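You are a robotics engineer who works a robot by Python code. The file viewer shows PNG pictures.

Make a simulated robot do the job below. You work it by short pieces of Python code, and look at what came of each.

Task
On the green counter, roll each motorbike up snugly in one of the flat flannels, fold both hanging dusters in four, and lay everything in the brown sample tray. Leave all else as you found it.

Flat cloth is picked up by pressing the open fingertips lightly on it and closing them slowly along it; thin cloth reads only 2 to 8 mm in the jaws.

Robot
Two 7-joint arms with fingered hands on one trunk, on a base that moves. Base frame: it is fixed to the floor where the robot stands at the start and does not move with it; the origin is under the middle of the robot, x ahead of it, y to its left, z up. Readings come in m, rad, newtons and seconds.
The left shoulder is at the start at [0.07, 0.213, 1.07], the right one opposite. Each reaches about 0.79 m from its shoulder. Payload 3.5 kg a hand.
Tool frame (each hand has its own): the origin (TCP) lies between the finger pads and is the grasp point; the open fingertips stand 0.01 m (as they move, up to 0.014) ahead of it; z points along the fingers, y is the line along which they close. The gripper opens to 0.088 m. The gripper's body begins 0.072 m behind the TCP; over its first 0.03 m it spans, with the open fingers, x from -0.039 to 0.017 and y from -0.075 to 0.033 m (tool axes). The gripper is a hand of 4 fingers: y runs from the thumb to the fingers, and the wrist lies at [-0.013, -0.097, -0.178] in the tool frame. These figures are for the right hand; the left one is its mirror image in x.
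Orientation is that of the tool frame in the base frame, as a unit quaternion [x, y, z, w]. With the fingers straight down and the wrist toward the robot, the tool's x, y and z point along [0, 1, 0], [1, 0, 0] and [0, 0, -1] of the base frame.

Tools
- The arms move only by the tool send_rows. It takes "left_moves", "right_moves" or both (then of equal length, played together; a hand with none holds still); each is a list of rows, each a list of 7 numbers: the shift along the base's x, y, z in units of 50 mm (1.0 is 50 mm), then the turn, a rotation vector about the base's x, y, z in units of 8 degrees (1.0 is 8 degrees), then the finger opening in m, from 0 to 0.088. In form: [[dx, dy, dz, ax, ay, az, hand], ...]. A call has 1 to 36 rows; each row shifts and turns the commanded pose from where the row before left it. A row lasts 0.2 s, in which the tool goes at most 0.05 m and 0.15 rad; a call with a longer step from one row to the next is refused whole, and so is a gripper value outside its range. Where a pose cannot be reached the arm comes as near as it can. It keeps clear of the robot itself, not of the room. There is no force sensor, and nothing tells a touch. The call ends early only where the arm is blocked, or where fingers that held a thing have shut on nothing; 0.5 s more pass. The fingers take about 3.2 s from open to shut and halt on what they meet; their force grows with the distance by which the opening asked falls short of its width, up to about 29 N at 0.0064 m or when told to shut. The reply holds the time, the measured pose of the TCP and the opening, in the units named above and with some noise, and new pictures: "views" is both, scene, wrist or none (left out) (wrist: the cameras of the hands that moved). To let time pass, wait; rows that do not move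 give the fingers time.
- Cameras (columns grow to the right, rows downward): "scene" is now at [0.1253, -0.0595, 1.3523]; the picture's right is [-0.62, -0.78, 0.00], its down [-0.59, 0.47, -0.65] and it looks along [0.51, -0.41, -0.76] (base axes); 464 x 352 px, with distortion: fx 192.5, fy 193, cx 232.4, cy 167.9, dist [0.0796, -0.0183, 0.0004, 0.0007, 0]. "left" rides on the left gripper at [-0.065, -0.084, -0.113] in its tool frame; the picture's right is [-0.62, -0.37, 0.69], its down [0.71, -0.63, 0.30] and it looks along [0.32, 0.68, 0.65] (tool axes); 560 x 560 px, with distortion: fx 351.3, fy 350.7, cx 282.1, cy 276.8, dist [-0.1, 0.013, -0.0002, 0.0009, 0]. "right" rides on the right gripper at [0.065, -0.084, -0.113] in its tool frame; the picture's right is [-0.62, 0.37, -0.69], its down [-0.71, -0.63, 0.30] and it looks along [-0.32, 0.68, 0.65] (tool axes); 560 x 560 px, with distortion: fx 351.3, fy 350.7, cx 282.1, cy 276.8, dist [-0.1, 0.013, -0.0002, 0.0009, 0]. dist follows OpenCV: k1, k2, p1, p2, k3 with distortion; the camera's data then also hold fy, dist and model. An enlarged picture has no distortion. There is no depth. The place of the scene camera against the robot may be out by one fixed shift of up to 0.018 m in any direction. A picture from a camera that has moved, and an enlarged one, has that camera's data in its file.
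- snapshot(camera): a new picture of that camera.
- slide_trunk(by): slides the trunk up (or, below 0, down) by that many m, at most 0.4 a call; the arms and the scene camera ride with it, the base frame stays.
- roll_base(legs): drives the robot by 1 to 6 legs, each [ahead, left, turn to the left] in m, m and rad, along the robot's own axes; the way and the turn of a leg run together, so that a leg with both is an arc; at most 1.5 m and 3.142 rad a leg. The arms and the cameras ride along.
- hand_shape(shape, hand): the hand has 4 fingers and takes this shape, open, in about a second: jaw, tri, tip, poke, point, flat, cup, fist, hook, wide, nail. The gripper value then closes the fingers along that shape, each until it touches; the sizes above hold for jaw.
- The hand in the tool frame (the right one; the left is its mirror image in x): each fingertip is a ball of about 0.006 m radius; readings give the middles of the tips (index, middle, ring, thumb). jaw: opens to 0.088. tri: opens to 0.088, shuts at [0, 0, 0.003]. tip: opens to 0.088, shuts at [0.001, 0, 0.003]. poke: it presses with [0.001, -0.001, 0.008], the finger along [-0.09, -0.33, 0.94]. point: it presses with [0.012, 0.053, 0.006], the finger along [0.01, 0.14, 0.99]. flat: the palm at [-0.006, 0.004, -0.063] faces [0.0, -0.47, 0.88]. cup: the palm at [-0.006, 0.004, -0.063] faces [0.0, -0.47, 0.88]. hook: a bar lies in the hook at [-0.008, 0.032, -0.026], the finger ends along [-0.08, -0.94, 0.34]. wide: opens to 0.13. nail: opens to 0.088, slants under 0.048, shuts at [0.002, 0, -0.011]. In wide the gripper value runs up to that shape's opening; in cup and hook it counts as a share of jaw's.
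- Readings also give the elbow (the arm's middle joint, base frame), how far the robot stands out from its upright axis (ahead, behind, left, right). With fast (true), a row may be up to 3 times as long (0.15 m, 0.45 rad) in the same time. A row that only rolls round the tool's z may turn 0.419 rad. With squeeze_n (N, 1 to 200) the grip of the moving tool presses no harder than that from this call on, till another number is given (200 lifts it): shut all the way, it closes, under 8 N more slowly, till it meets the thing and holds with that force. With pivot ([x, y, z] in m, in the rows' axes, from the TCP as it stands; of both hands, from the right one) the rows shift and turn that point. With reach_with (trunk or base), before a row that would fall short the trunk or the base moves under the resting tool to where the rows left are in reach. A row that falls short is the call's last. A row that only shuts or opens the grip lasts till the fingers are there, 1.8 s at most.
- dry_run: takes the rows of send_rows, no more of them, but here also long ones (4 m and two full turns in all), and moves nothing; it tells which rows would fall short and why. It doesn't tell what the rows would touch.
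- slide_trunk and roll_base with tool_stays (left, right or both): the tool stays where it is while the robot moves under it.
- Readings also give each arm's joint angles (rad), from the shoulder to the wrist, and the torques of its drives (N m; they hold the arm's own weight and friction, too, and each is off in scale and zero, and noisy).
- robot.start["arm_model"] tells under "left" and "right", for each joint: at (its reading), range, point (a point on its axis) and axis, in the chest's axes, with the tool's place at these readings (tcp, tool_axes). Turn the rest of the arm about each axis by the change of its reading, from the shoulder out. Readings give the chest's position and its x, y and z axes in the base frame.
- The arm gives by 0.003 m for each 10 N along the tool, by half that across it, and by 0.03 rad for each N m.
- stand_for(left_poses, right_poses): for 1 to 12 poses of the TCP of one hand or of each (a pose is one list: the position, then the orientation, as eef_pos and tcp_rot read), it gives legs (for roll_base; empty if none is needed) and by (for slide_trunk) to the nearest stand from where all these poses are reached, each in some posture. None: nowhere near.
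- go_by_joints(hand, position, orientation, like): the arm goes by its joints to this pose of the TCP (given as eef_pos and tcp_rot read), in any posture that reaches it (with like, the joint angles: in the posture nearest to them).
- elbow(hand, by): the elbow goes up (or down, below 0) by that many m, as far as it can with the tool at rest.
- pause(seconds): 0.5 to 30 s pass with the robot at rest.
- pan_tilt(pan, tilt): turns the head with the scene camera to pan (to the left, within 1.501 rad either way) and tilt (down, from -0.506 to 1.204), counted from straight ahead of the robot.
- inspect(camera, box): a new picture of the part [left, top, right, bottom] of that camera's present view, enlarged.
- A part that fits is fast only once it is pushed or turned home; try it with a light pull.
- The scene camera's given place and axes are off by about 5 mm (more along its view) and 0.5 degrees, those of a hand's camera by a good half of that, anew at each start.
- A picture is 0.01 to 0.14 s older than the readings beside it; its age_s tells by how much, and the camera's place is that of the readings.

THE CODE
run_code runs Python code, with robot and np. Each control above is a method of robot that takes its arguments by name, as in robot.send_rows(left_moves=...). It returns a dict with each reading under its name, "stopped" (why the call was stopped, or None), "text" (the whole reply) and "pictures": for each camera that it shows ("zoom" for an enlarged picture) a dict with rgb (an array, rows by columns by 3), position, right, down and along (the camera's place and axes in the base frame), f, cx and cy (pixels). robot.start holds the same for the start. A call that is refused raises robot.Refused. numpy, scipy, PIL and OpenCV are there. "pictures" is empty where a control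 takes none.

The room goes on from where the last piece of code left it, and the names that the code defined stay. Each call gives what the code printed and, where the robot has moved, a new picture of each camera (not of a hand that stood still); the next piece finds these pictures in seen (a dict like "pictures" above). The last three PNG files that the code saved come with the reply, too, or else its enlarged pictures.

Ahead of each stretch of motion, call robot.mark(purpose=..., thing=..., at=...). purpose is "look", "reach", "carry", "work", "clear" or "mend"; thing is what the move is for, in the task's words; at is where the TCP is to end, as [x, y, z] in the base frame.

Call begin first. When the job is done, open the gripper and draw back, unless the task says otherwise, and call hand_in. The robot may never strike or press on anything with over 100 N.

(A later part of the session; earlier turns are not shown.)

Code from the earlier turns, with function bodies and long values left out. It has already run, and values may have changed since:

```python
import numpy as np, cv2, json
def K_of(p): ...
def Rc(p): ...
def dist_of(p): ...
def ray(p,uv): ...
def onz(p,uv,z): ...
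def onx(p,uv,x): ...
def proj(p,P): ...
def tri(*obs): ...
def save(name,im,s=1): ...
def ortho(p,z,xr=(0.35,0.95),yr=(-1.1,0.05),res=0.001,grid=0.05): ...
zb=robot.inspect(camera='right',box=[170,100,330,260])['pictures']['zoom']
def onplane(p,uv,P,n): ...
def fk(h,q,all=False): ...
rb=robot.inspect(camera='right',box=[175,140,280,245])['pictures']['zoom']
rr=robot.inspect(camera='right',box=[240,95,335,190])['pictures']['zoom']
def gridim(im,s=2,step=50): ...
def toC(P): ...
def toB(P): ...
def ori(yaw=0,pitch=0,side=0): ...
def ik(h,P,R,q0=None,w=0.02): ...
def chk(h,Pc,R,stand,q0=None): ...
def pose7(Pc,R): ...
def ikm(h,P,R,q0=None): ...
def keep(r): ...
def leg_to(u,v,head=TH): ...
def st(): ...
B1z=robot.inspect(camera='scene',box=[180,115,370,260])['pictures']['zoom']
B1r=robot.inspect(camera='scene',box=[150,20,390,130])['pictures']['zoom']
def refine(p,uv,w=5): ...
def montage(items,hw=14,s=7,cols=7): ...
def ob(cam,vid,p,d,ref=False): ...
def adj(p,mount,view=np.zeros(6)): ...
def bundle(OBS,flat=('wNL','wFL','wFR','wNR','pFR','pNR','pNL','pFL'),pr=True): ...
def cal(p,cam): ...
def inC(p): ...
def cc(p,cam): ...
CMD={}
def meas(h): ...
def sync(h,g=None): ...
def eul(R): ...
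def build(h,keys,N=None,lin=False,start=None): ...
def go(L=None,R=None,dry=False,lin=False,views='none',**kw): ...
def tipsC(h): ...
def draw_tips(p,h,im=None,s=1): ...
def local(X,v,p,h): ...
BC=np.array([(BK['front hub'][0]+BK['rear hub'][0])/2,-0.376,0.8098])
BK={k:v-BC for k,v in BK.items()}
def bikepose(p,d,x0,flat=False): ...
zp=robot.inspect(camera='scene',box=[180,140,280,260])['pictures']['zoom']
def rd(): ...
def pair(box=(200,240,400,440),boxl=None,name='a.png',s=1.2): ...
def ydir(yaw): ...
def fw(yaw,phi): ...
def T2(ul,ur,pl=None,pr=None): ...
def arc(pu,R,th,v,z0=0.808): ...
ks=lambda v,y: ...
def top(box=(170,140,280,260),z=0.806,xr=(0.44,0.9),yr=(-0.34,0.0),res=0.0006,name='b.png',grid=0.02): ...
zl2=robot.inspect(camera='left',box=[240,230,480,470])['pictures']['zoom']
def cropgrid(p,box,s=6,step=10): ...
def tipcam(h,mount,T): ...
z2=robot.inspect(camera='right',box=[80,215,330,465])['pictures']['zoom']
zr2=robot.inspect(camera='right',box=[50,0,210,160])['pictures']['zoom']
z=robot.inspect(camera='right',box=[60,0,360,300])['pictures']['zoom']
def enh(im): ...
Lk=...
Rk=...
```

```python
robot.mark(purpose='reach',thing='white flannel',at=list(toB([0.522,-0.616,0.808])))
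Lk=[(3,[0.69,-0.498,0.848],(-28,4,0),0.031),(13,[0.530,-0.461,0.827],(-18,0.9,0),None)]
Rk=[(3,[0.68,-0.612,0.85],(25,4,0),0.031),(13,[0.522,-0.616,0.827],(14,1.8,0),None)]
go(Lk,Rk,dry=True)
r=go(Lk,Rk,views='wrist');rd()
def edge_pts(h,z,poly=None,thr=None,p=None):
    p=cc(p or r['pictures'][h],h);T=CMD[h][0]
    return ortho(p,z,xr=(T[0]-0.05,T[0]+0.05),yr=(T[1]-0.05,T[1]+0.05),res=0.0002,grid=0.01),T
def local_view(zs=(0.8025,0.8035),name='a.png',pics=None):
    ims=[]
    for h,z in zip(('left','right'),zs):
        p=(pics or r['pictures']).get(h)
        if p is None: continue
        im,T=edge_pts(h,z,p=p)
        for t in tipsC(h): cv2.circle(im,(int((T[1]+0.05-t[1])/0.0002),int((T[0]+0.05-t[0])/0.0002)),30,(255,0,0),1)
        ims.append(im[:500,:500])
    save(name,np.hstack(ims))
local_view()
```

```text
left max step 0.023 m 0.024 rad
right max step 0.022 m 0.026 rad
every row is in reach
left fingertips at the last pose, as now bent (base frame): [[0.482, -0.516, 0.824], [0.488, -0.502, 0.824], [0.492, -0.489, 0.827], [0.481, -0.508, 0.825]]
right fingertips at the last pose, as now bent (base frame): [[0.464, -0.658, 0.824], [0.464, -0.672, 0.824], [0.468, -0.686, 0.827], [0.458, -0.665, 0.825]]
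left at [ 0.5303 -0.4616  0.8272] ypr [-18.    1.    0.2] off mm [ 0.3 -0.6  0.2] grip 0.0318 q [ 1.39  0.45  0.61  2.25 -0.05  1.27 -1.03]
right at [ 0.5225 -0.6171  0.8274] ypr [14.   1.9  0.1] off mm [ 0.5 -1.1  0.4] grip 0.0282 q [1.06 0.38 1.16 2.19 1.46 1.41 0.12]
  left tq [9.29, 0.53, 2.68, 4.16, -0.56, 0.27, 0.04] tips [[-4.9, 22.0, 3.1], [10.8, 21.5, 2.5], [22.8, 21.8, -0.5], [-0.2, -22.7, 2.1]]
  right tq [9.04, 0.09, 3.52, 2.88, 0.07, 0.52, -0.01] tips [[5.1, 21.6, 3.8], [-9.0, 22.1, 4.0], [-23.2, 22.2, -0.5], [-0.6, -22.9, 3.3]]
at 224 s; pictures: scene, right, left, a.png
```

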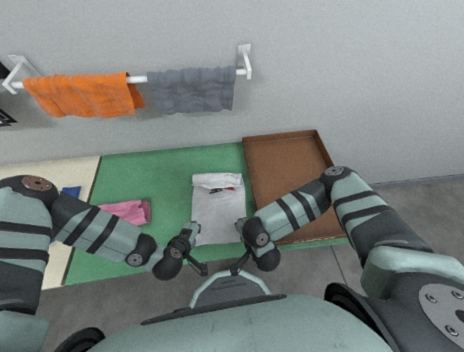

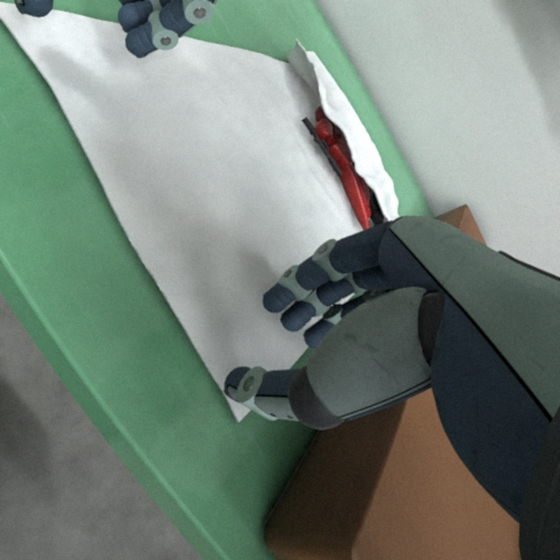

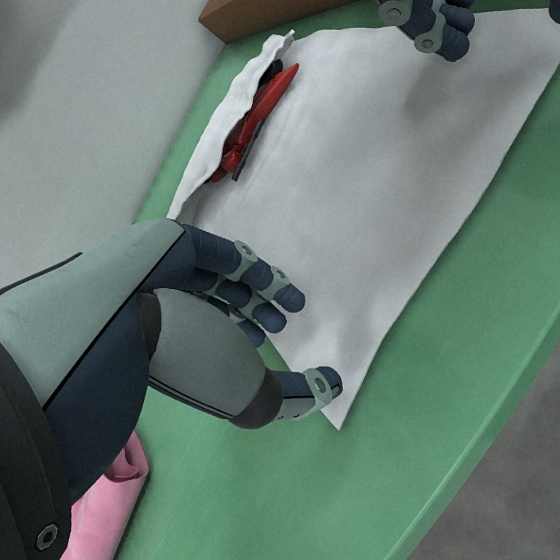

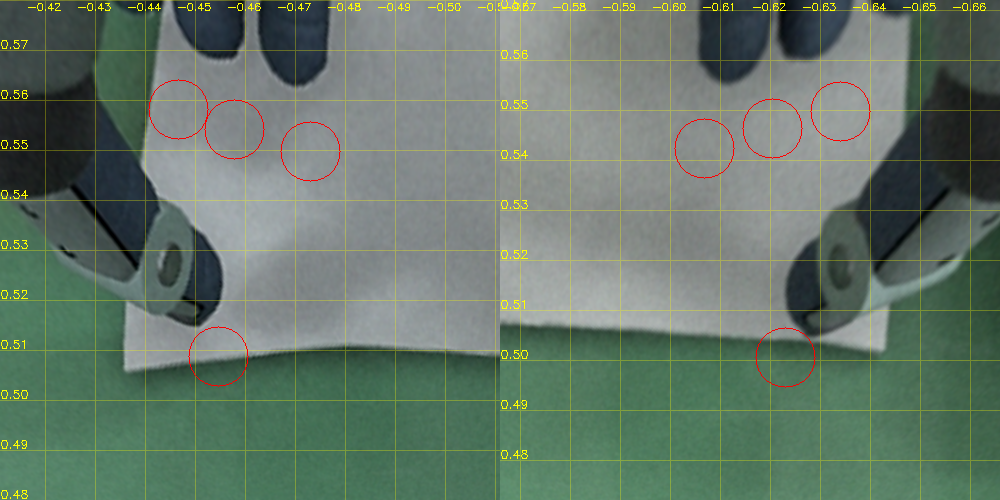

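```python
r=go([(5,[0.526,-0.462,0.8072],None,None)],[(5,[0.522,-0.616,0.8078],None,None)]);rd()
```

```text
left at [ 0.5261 -0.4631  0.8102] ypr [-17.9   1.    0. ] off mm [ 0.1 -1.1  3. ] grip 0.0309 q [ 1.39  0.36  0.51  2.19 -0.18  1.27 -1.03]
right at [ 0.5226 -0.6165  0.8112] ypr [13.9  1.9  0.1] off mm [ 0.6 -0.5  3.4] grip 0.0297 q [1.27 0.22 0.84 2.15 1.12 1.34 0.14]
  left tq [7.15, 0.14, 1.16, 3.34, 0.01, -0.21, -0.02] tips [[-4.9, 22.0, 3.1], [10.8, 21.5, 2.5], [22.8, 21.8, -0.5], [1.2, -22.2, 1.9]]
  right tq [9.16, -0.72, 1.7, 1.46, -0.05, -0.14, -0.05] tips [[5.1, 21.6, 3.8], [-9.0, 22.1, 4.0], [-23.2, 22.2, -0.5], [0.1, -23.2, 2.5]]
at 225 s; pictures: scene, right, left
```

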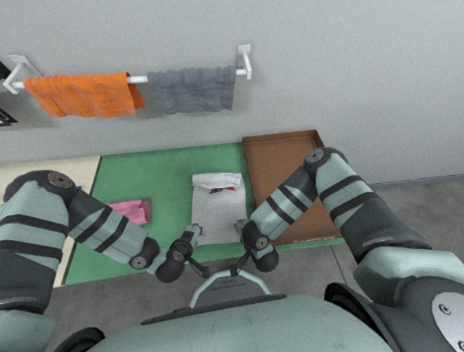

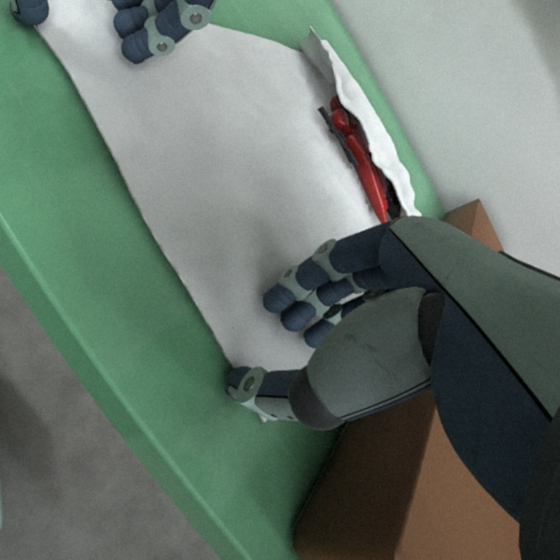

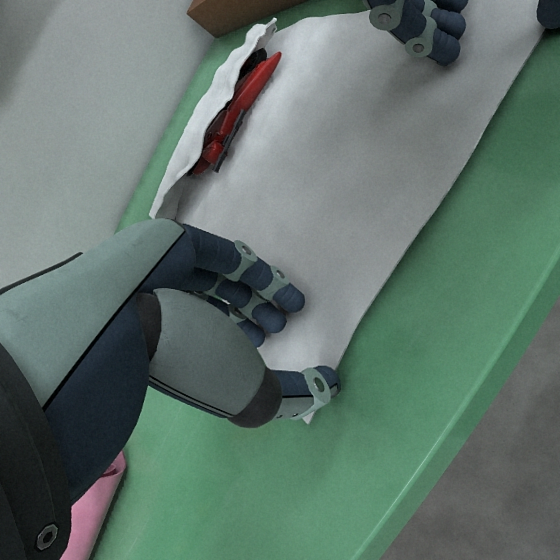

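```python
robot.mark(purpose='work',thing='white flannel',at=list(toB([0.81,-0.628,0.82])))
pl_,pr_=CMD['left'][0]+[0,0,-0.001],CMD['right'][0]+[0,0,-0.0008]
r=go([(1,pl_,(-18,0.5,0),None),(7,pl_+0.014*ydir(-18),None,0.0),(10,None,None,None)],[(1,pr_,(14,1.4,0),None),(7,pr_+0.014*ydir(14),None,0.0),(10,None,None,None)],lin=True,squeeze_n=11);rd()
zl,zr=pair((170,230,390,450),name='b.png',s=1)
```

```text
left at [ 0.5368 -0.4671  0.811 ] ypr [-17.9   0.3  -0.3] off mm [-2.5 -0.8  4.8] grip 0.0 q [ 1.33  0.47  0.68  2.17 -0.01  1.21 -1.04]
right at [ 0.5346 -0.6121  0.8116] ypr [13.9  1.3  0.1] off mm [-1.   0.5  4.6] grip 0.0 q [1.38 0.13 0.74 2.12 0.98 1.25 0.14]
  left tq [7.66, 0.71, 0.21, 0.95, 0.2, 0.08, -0.07] tips [[-6.9, -0.1, 2.9], [9.3, -1.8, 4.5], [22.8, -2.3, 0.0], [0.3, -8.5, 4.2]]
  right tq [9.11, 0.87, 1.53, 0.43, 0.44, -0.04, -0.12] tips [[3.2, 0.2, 3.3], [-9.5, -0.2, 4.2], [-23.6, -1.3, 1.5], [-0.7, -12.4, 2.8]]
at 228 s; pictures: scene, right, left, b.png
```

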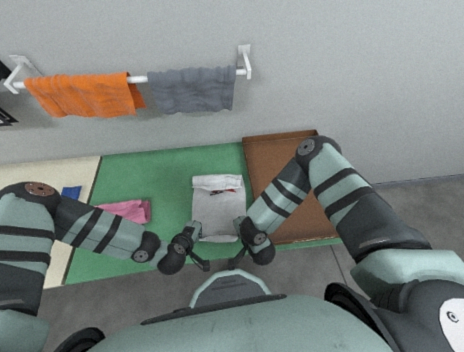

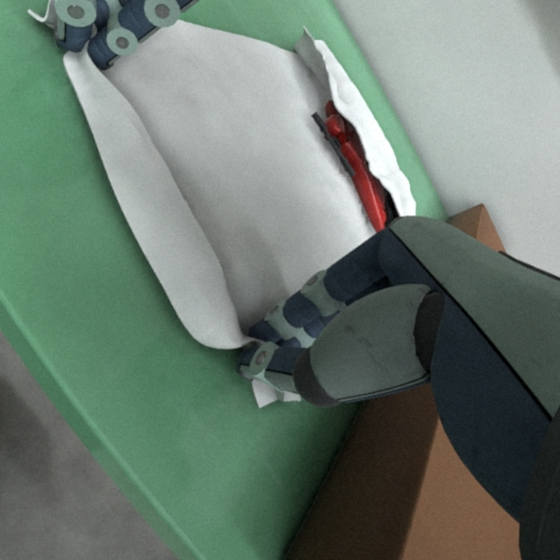

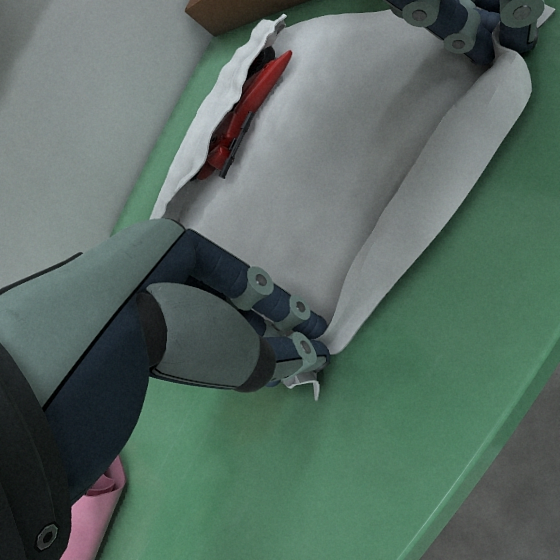

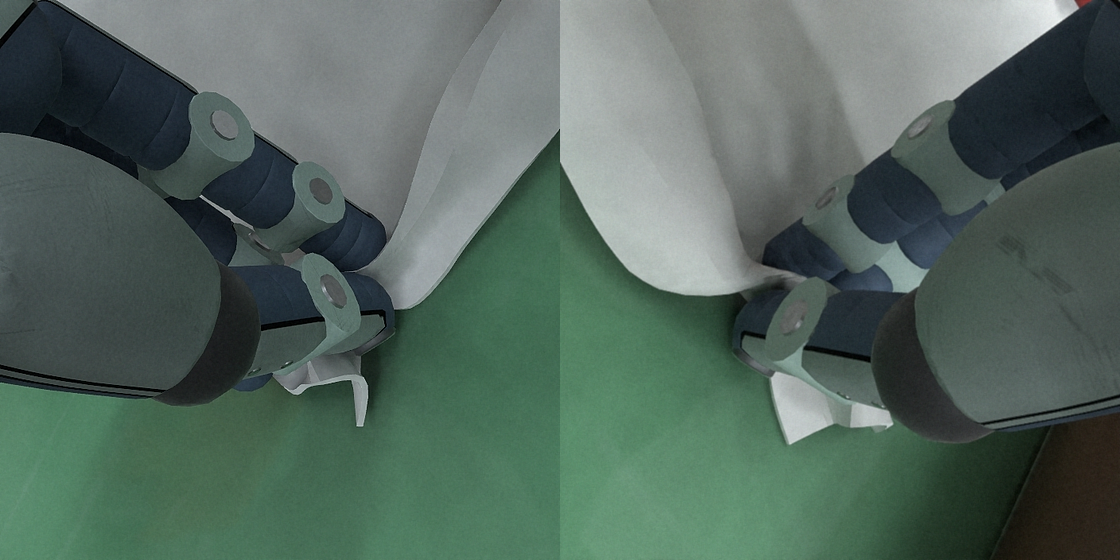

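```python
def flip_keys(v0,v1,yaw,u_end,z_end,pu=0.697,R1=0.149,R2=0.131,phi=18):
    ks=[]
    for t,th,f in [(3,14,0.02),(7,42,0.2),(11,72,0.45),(14,95,0.62),(18,125,0.85),(22,157,1.0)]:
        if th<=90: P=[pu-R1*np.cos(np.radians(th)),0,0.808+R1*np.sin(np.radians(th))]
        else: P=[pu-R2*np.cos(np.radians(th)),0,0.828+R2*np.sin(np.radians(th))]
        P[1]=v0+(v1-v0)*f;ks.append((t,P,fw(yaw,phi*f),None))
    ks.append((27,[u_end,v1,z_end],fw(yaw,phi),None));return ks
Lk=flip_keys(-0.467,-0.479,-18,0.826,0.826);Rk=flip_keys(-0.612,-0.626,14,0.826,0.829)
go(Lk,Rk,dry=True)
```

```text
left max step 0.020 m 0.021 rad
right max step 0.021 m 0.021 rad
every row is in reach
left fingertips at the last pose, as now bent (base frame): [[0.773, -0.562, 0.823], [0.777, -0.546, 0.822], [0.783, -0.535, 0.824], [0.768, -0.553, 0.824]]
right fingertips at the last pose, as now bent (base frame): [[0.763, -0.7, 0.826], [0.763, -0.712, 0.825], [0.765, -0.726, 0.827], [0.751, -0.706, 0.83]]
at 228 s; pictures: scene
```

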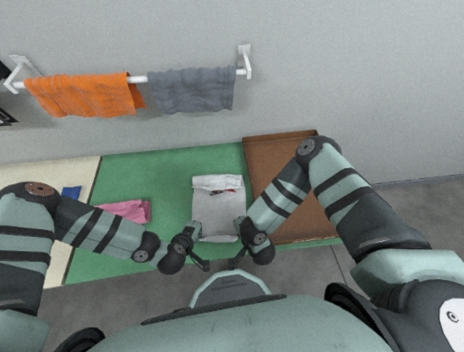

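```python
r=go(Lk[:-1],Rk[:-1],views='both');rd()
zs=top(box=(170,130,270,220),z=0.815,xr=(0.64,0.9),yr=(-0.72,-0.40),res=0.0005)
```

```text
left at [ 0.818  -0.48    0.8796] ypr [-17.3 -16.9  -5.4] off mm [ 0.4 -1.   0.4] grip 0.0 q [ 1.43  0.16  1.31  0.86  0.9  -0.01 -1.12]
right at [ 0.8182 -0.6265  0.88  ] ypr [ 13.6 -17.1   4.5] off mm [ 0.6 -0.5  0.8] grip 0.0 q [ 1.56  0.18  0.98  1.01  0.74 -0.12 -0.81]
  left tq [15.58, 0.42, 2.72, -0.8, -0.2, 0.39, -0.13] tips [[-6.1, 1.5, 3.0], [10.2, -0.8, 4.0], [22.8, -2.3, 0.0], [0.9, -8.1, 3.6]]
  right tq [17.02, 1.05, 2.95, -1.84, -0.05, 0.43, -0.02] tips [[2.4, 1.0, 3.1], [-9.9, 0.1, 2.8], [-23.6, -1.3, 1.5], [-1.4, -10.4, 2.4]]
at 233 s; pictures: scene, right, left, b.png
```

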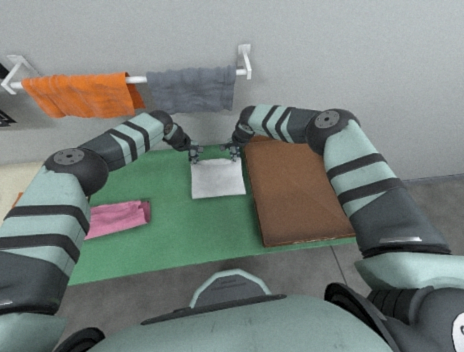

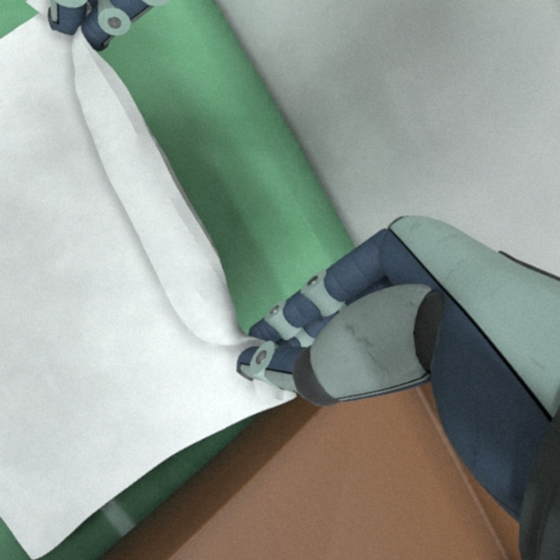

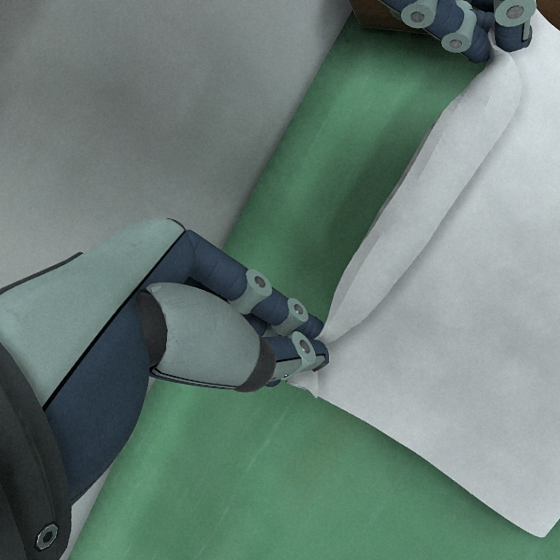

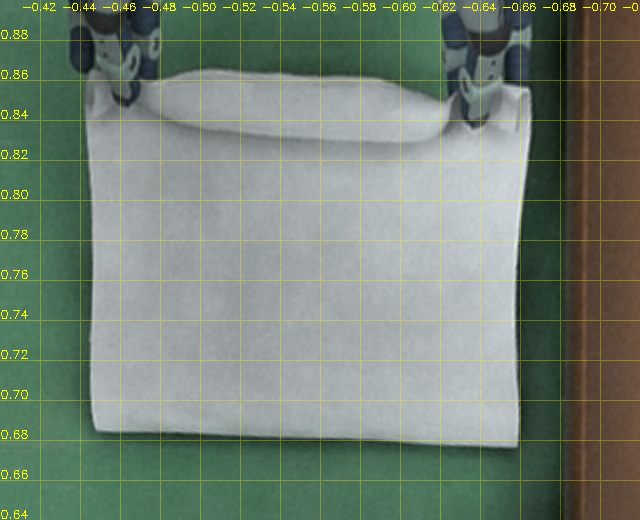

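```python
import inspect as _i
st(); rd()
s=robot.snapshot(camera='scene')['pictures']['scene']; save('c.png',s['rgb'],2)
zl=robot.snapshot(camera='left')['pictures']['left'];zr=robot.snapshot(camera='right')['pictures']['right']
save('a.png',np.hstack([zl['rgb'],zr['rgb']]),1.3)
P=cc(s,'scene')
print(proj(P,np.array([0.75,-0.55,0.81])))
```

```text
left C [ 0.818  -0.48    0.8796] yaw/side/pitch [-17.3  -5.4 -16.9] grip 0.0 q [ 1.43  0.16  1.31  0.86  0.9  -0.01 -1.12] elb [ 0.58 -0.31  1.21]
right C [ 0.8182 -0.6265  0.88  ] yaw/side/pitch [ 13.6   4.5 -17.1] grip 0.0 q [ 1.56  0.18  0.98  1.01  0.74 -0.12 -0.81] elb [ 0.59 -0.79  1.24]
t 232.8 chest [ 0.226  -0.5477  1.2592] base [0.1691, -0.5662, -0.085] out [0.66, 0.26, 0.31, 0.32]
  left tq [15.58, 0.42, 2.72, -0.8, -0.2, 0.39, -0.13] tips [[-6.1, 1.5, 3.0], [10.2, -0.8, 4.0], [22.8, -2.3, 0.0], [0.9, -8.1, 3.6]]
  right tq [17.02, 1.05, 2.95, -1.84, -0.05, 0.43, -0.02] tips [[2.4, 1.0, 3.1], [-9.9, 0.1, 2.8], [-23.6, -1.3, 1.5], [-1.4, -10.4, 2.4]]
[[217.0173 181.515 ]]
at 233 s; pictures: c.png, a.png
```

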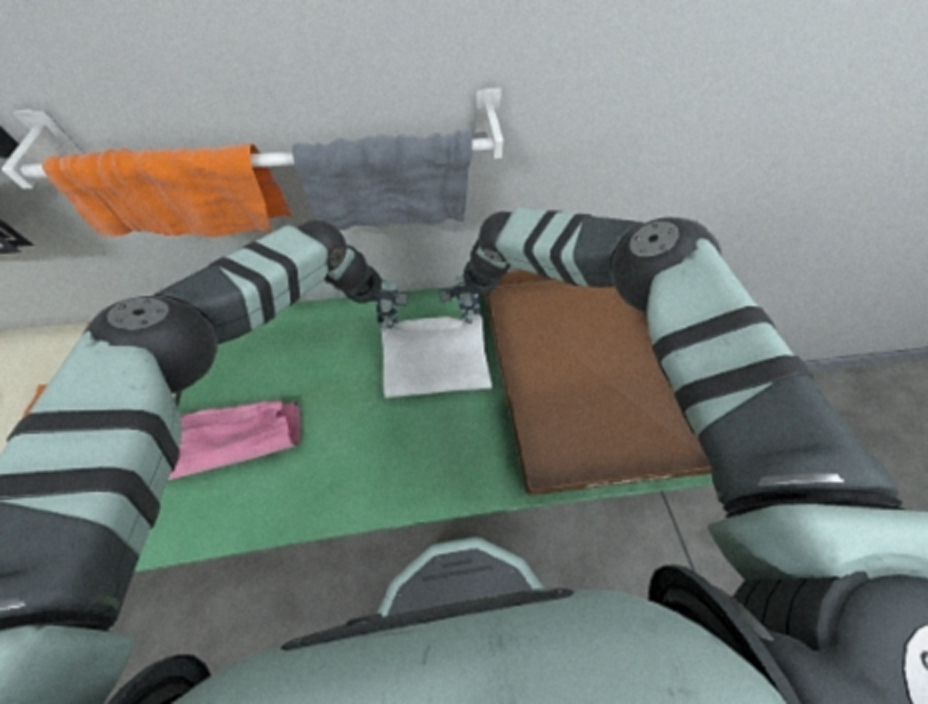

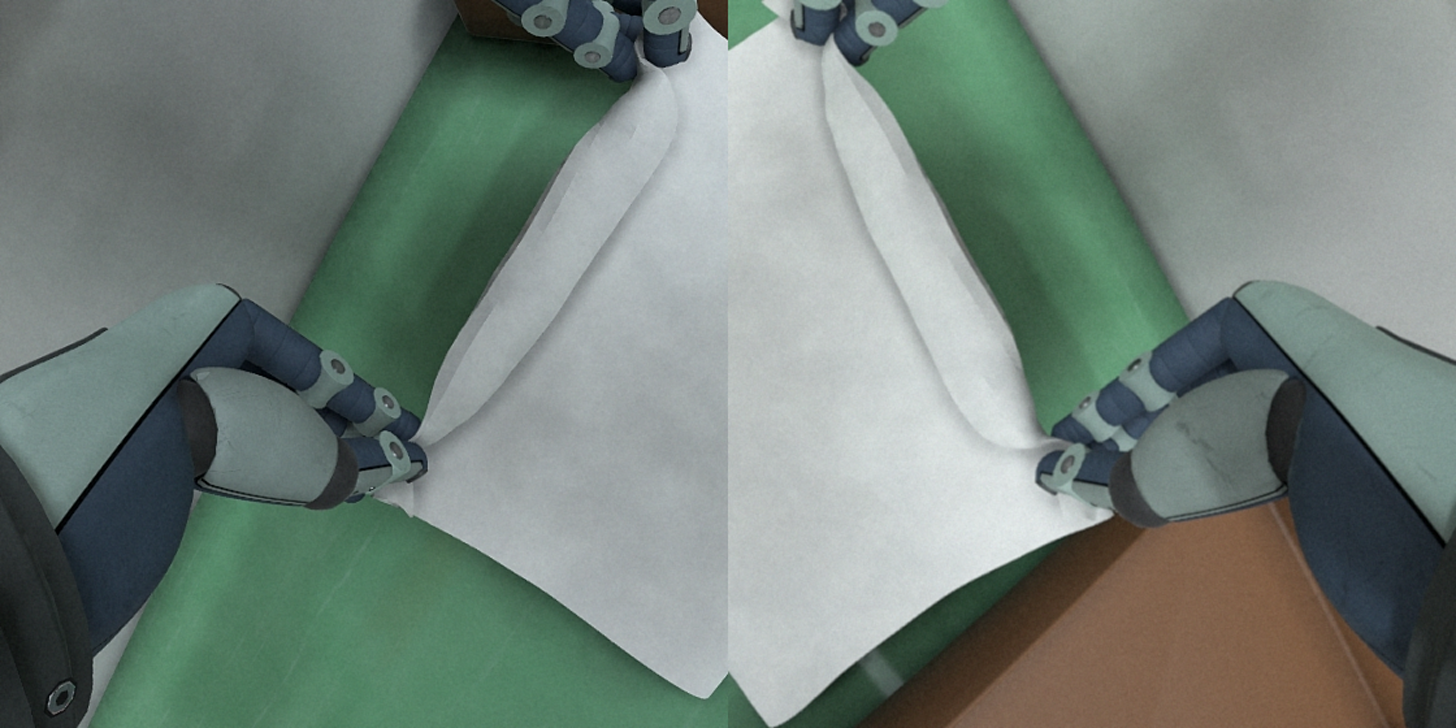

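```python
zs=top(box=(175,135,265,215),z=0.812,xr=(0.62,0.90),yr=(-0.70,-0.42),res=0.0004)
L=[(3,(0.832,-0.479,0.857),fw(-18,14),None),(7,(0.838,-0.479,0.828),fw(-18,8),None)]
R=[(3,(0.835,-0.626,0.859),fw(14,14),None),(7,(0.843,-0.626,0.831),fw(14,8),None)]
go(L,R,dry=True)
```

```text
left max step 0.011 m 0.034 rad
right max step 0.011 m 0.034 rad
every row is in reach
left fingertips at the last pose, as now bent (base frame): [[0.786, -0.563, 0.825], [0.79, -0.548, 0.823], [0.795, -0.536, 0.827], [0.78, -0.554, 0.826]]
right fingertips at the last pose, as now bent (base frame): [[0.78, -0.702, 0.828], [0.781, -0.714, 0.828], [0.782, -0.728, 0.83], [0.769, -0.707, 0.83]]
at 233 s; pictures: scene, b.png
```

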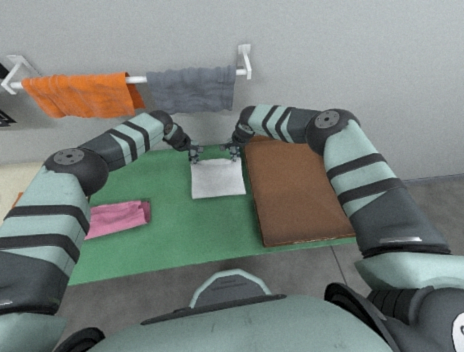

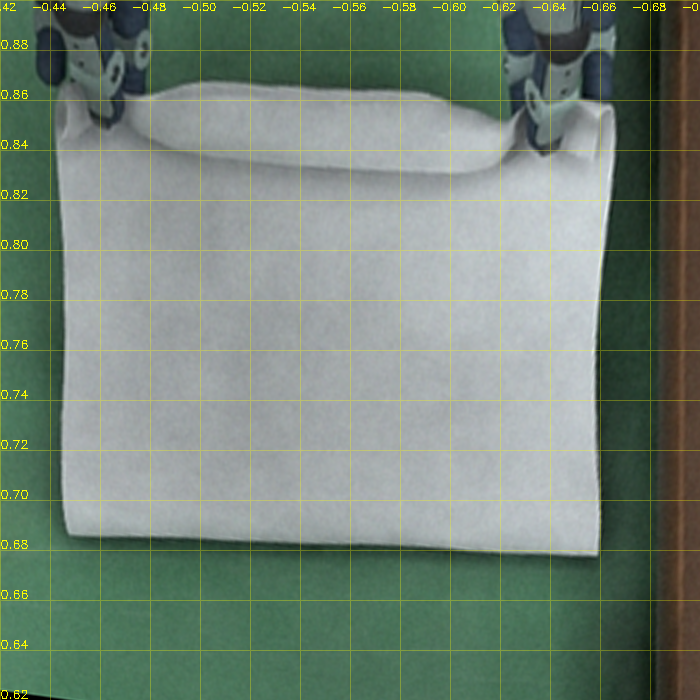

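```python
robot.mark(purpose='work',thing='white flannel round the red motorbike',at=list(toB([0.84,-0.626,0.83])))
L=[(3,(0.833,-0.479,0.859),fw(-18,14),None),(7,(0.842,-0.479,0.829),fw(-18,8),None)]
R=[(3,(0.836,-0.626,0.861),fw(14,14),None),(7,(0.848,-0.626,0.832),fw(14,8),None)]
r=go(L,R,views='wrist'); rd()
zs=top(box=(175,135,265,215),z=0.812,xr=(0.62,0.90),yr=(-0.70,-0.42),res=0.0004)
save('a.png',np.hstack([r['pictures']['left']['rgb'],r['pictures']['right']['rgb']]),1.3)
```

```text
left at [ 0.8423 -0.48    0.8276] ypr [-18.   -7.6  -2.4] off mm [ 0.3 -1.  -1.4] grip 0.0 q [ 1.32  0.15  1.23  0.81  0.64  0.1  -1.17]
right at [ 0.8481 -0.6258  0.832 ] ypr [13.9 -7.5  1.9] off mm [0.1 0.2 0. ] grip 0.0 q [ 1.44  0.14  0.92  0.89  0.53  0.03 -0.85]
  left tq [15.58, 1.66, 2.67, -0.47, -0.31, 0.66, -0.09] tips [[-6.1, 1.5, 3.0], [10.2, -0.8, 4.0], [22.8, -2.3, 0.0], [0.9, -8.1, 3.6]]
  right tq [17.76, 1.74, 2.56, -2.4, -0.13, 0.55, -0.04] tips [[2.4, 1.0, 3.1], [-9.9, 0.1, 2.8], [-23.6, -1.3, 1.5], [-1.4, -10.4, 2.4]]
at 235 s; pictures: scene, right, left, b.png, a.png
```

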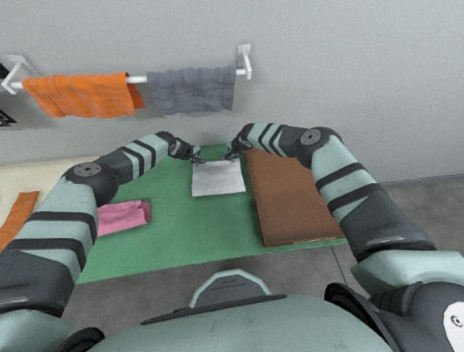

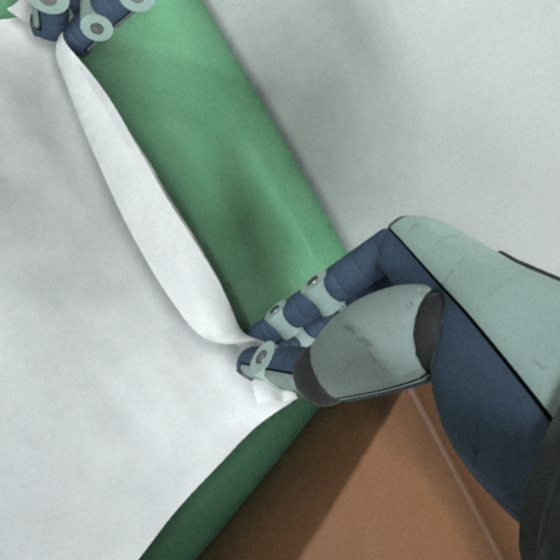

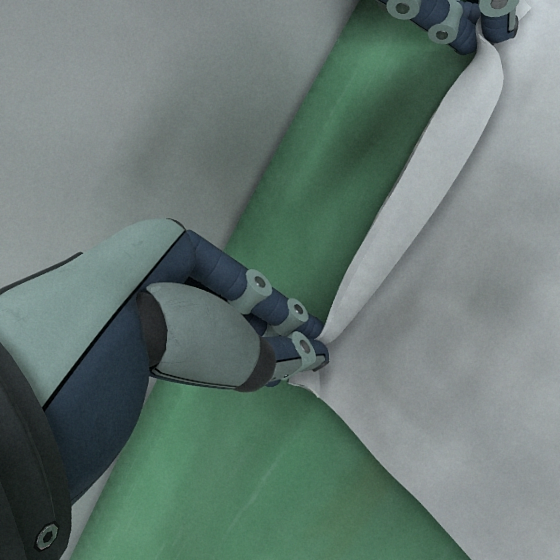

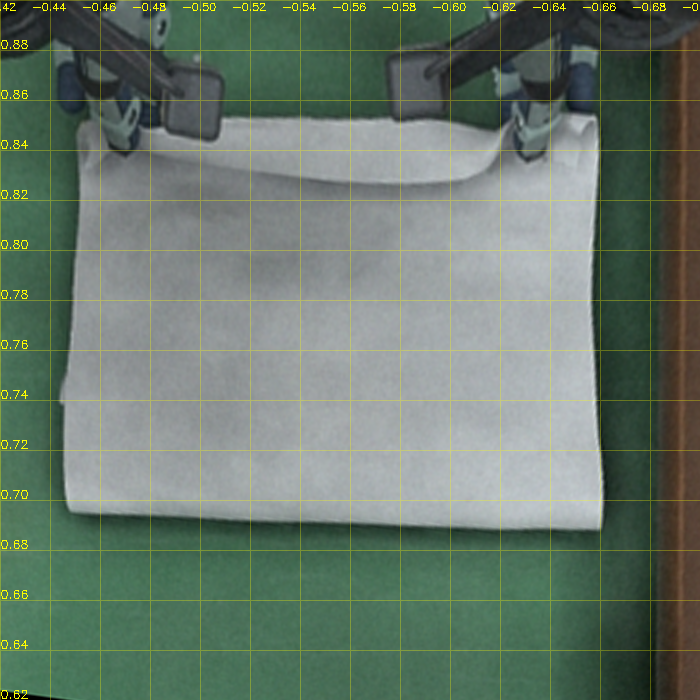

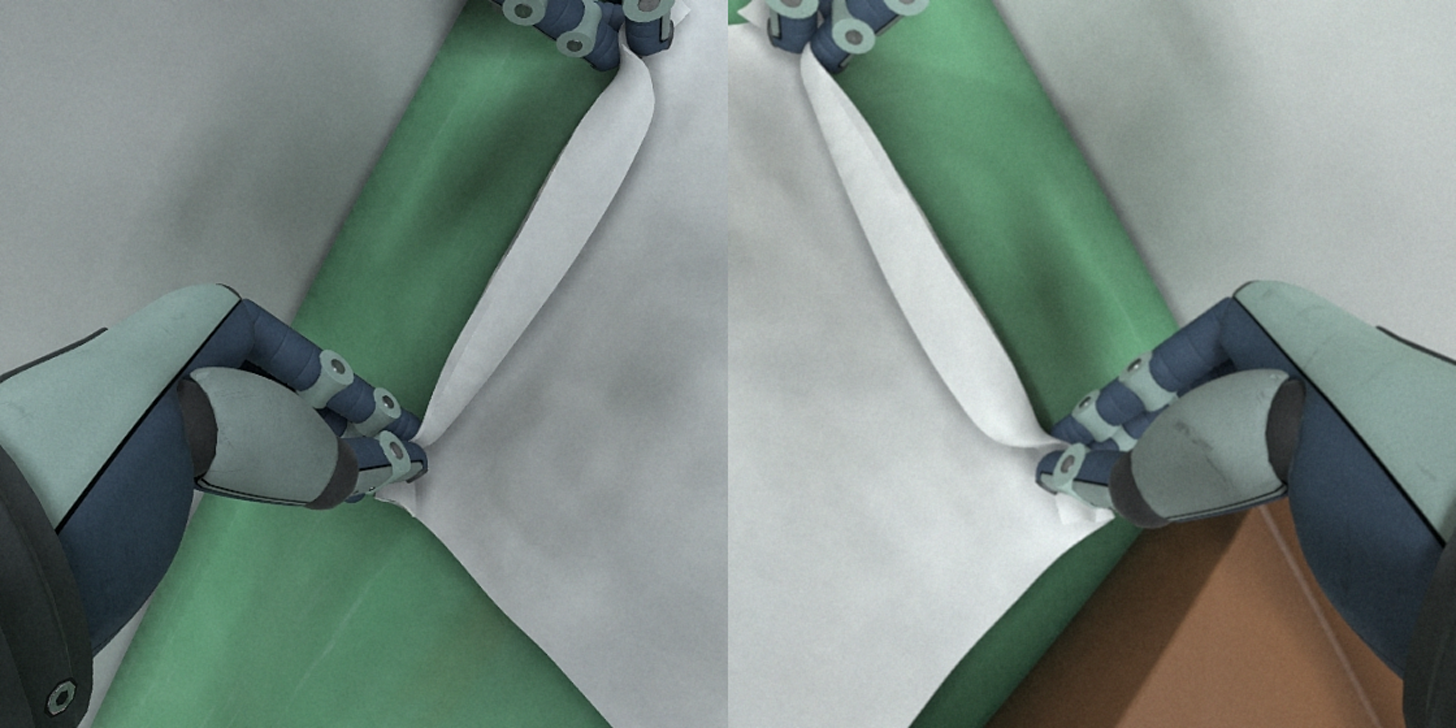

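```python
robot.mark(purpose='work',thing='white flannel round the red motorbike',at=list(toB([0.862,-0.623,0.818])))
pl=np.array([0.842,-0.479,0.8165]);pr=np.array([0.850,-0.626,0.8185])
L=[(4,tuple(pl),(-18,6,0),0.0),(9,tuple(pl+0.012*ydir(-18)),(-18,8,0),0.026)]
R=[(4,tuple(pr),(14,6,0),0.0),(9,tuple(pr+0.012*ydir(14)),(14,8,0),0.026)]
go(L,R,dry=True)
r=go(L,R,views='wrist'); rd()
zs=top(box=(175,135,265,215),z=0.812,xr=(0.62,0.90),yr=(-0.70,-0.42),res=0.0004)
save('a.png',np.hstack([r['pictures']['left']['rgb'],r['pictures']['right']['rgb']]),1.3)
```

```text
left max step 0.004 m 0.082 rad
right max step 0.005 m 0.083 rad
every row is in reach
left fingertips at the last pose, as now bent (base frame): [[0.802, -0.569, 0.813], [0.806, -0.553, 0.812], [0.81, -0.541, 0.816], [0.796, -0.56, 0.812]]
right fingertips at the last pose, as now bent (base frame): [[0.8, -0.701, 0.816], [0.8, -0.713, 0.816], [0.801, -0.727, 0.818], [0.788, -0.706, 0.814]]
left at [ 0.8531 -0.4828  0.8152] ypr [-18.    7.9  -0.1] off mm [-0.3 -0.  -1.3] grip 0.0267 q [ 1.23  0.28  1.21  1.04  0.28  0.38 -1.26]
right at [ 0.8623 -0.6242  0.8191] ypr [14.   7.7 -0.2] off mm [ 0.7 -1.1  0.6] grip 0.0264 q [ 1.38  0.22  0.9   1.05  0.24  0.36 -0.92]
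  left tq [15.15, -0.38, 3.88, 0.87, -1.02, 0.27, 0.06] tips [[-5.0, 19.3, 3.3], [9.3, 19.2, 3.1], [22.7, 18.2, -0.2], [-0.1, -20.0, 1.8]]
  right tq [15.8, -0.46, 3.83, -1.62, -0.8, 0.25, 0.02] tips [[5.1, 19.0, 2.8], [-8.4, 19.2, 2.9], [-22.6, 18.8, 0.5], [0.2, -19.5, 2.0]]
at 237 s; pictures: scene, right, left, b.png, a.png
```

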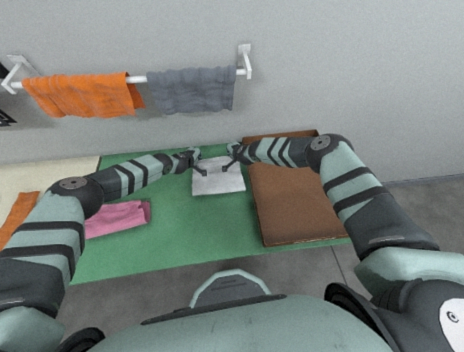

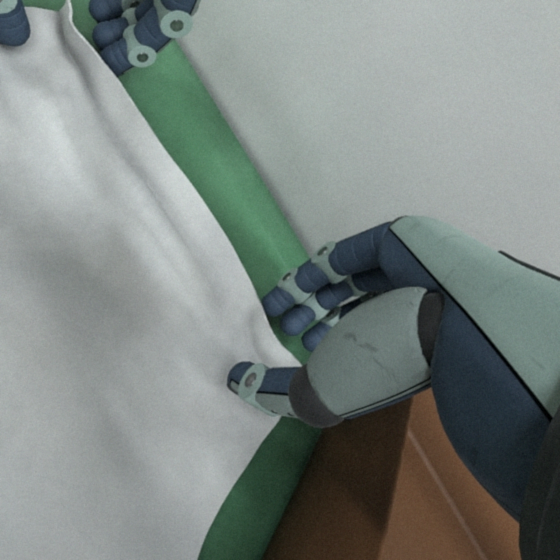

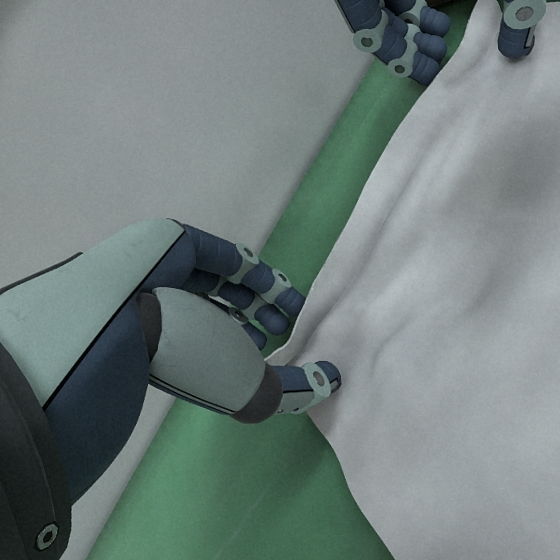

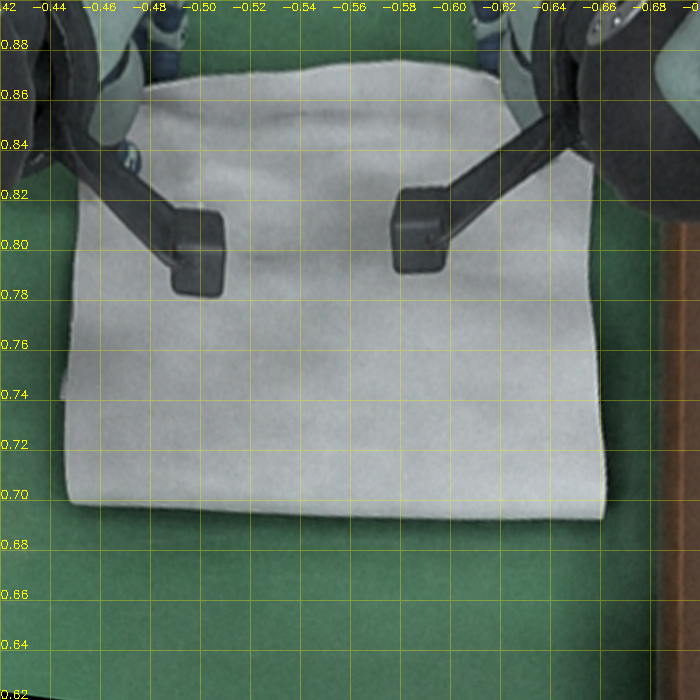

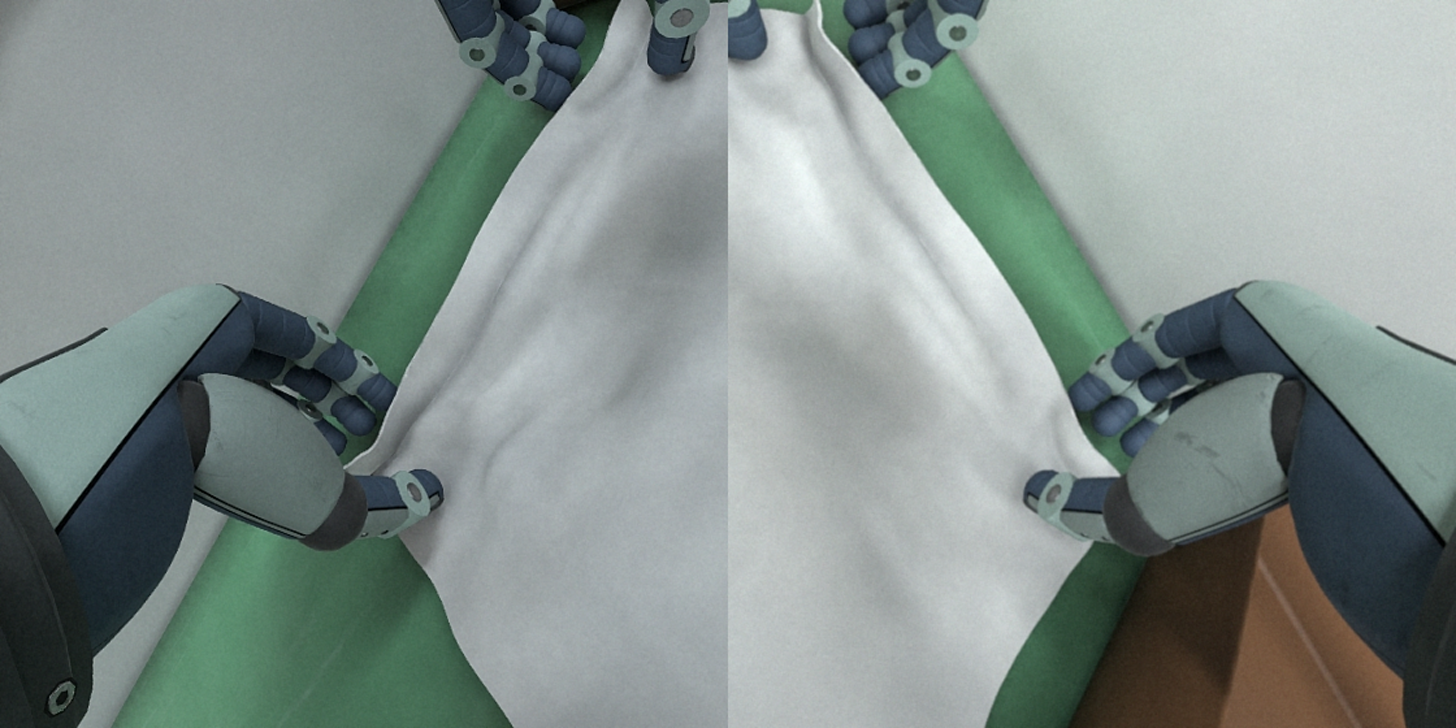

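```python
import os,glob
print([(f,int(os.path.getmtime(f))%100000) for f in glob.glob('*.png')])
for k,v in list(globals().items()):
    if isinstance(v,dict) and 'rgb' in v: print(k,v['rgb'].shape,np.round(toC(v['position']),3))
    elif isinstance(v,dict) and v.get('pictures'): print(k,'->',list(v['pictures']),v.get('t'))
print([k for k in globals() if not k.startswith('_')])
```

```text
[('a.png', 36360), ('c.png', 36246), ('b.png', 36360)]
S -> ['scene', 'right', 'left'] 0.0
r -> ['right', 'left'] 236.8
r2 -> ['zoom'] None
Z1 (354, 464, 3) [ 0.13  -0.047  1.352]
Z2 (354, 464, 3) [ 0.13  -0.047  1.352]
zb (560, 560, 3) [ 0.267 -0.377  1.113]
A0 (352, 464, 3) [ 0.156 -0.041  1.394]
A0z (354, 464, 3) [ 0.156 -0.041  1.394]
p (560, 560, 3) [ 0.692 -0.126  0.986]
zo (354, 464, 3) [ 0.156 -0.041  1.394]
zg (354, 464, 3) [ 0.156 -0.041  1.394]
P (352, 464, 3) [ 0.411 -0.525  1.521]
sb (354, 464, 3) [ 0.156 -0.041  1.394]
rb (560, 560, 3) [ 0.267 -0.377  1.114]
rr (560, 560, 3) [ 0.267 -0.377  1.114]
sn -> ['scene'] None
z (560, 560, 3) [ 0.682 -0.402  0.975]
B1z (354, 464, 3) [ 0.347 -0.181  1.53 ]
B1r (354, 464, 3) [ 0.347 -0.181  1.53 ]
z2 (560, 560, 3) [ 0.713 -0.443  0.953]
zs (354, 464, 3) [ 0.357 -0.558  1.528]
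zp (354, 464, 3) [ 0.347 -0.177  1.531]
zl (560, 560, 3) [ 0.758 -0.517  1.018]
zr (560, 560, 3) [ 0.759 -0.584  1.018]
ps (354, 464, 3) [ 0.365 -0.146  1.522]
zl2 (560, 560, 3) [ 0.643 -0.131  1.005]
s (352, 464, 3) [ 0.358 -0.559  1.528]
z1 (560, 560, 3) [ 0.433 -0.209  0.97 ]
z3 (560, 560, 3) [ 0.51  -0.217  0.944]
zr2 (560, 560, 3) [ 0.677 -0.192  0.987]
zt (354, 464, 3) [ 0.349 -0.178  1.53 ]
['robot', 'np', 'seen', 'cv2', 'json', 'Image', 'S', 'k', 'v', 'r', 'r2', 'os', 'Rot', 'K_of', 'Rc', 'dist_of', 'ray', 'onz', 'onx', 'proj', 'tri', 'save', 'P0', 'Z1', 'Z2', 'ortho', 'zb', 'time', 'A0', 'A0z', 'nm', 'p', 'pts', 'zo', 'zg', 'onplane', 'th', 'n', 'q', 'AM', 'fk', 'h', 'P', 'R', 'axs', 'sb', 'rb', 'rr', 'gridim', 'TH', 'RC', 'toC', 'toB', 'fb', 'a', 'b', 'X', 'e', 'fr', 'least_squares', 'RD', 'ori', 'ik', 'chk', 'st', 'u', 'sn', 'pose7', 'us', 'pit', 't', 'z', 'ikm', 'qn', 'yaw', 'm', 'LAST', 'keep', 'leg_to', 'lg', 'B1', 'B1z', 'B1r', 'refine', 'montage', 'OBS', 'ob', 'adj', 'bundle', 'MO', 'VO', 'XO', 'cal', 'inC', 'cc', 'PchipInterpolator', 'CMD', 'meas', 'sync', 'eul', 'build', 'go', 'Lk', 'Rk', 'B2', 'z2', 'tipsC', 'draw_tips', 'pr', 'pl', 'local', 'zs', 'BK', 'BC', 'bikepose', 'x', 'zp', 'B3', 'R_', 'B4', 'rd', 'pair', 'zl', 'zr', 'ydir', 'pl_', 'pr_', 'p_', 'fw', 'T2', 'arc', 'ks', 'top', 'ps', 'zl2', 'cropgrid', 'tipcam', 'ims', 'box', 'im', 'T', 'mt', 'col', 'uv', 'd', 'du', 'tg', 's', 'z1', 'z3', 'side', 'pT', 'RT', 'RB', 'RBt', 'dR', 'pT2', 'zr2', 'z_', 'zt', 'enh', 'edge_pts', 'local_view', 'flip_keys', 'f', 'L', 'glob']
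at 237 s; pictures: none, as the robot has not moved
```

```python
ims=[z['rgb'],z2['rgb'],zl2['rgb'],zr2['rgb']]
save('a.png',np.hstack(ims),0.8)
save('b.png',np.hstack([B1r['rgb'],B1z['rgb'],zp['rgb']]),1.2)
save('c.png',np.hstack([zb['rgb'],rb['rgb'],rr['rgb']]),1.0)
print(BK,BC)
```

```text
{'bar front': array([-0.0384, -0.046 , -0.    ]), 'bar rear': array([ 0.0136, -0.0261,  0.    ]), 'engine hole': array([0.0011, 0.0146, 0.0086]), 'fender tip': array([-0.0563, -0.0078, -0.0005]), 'front hub': array([-0.0475,  0.0224,  0.009 ]), 'rear hub': array([0.0475, 0.0219, 0.0084]), 'stand a': array([-0.0064,  0.0476,  0.0073]), 'stand b': array([-0.0064,  0.0476, -0.0091]), 'stand pivot': array([-0.0002,  0.0254,  0.0071]), 'tail hole': array([ 0.0489, -0.0147,  0.0061]), 'tail tip': array([ 0.0663, -0.0224,  0.0015]), 'tank hole': array([-0.0202, -0.013 ,  0.0087])} [ 0.6127 -0.376   0.8098]
at 237 s; pictures: a.png, b.png, c.png
```

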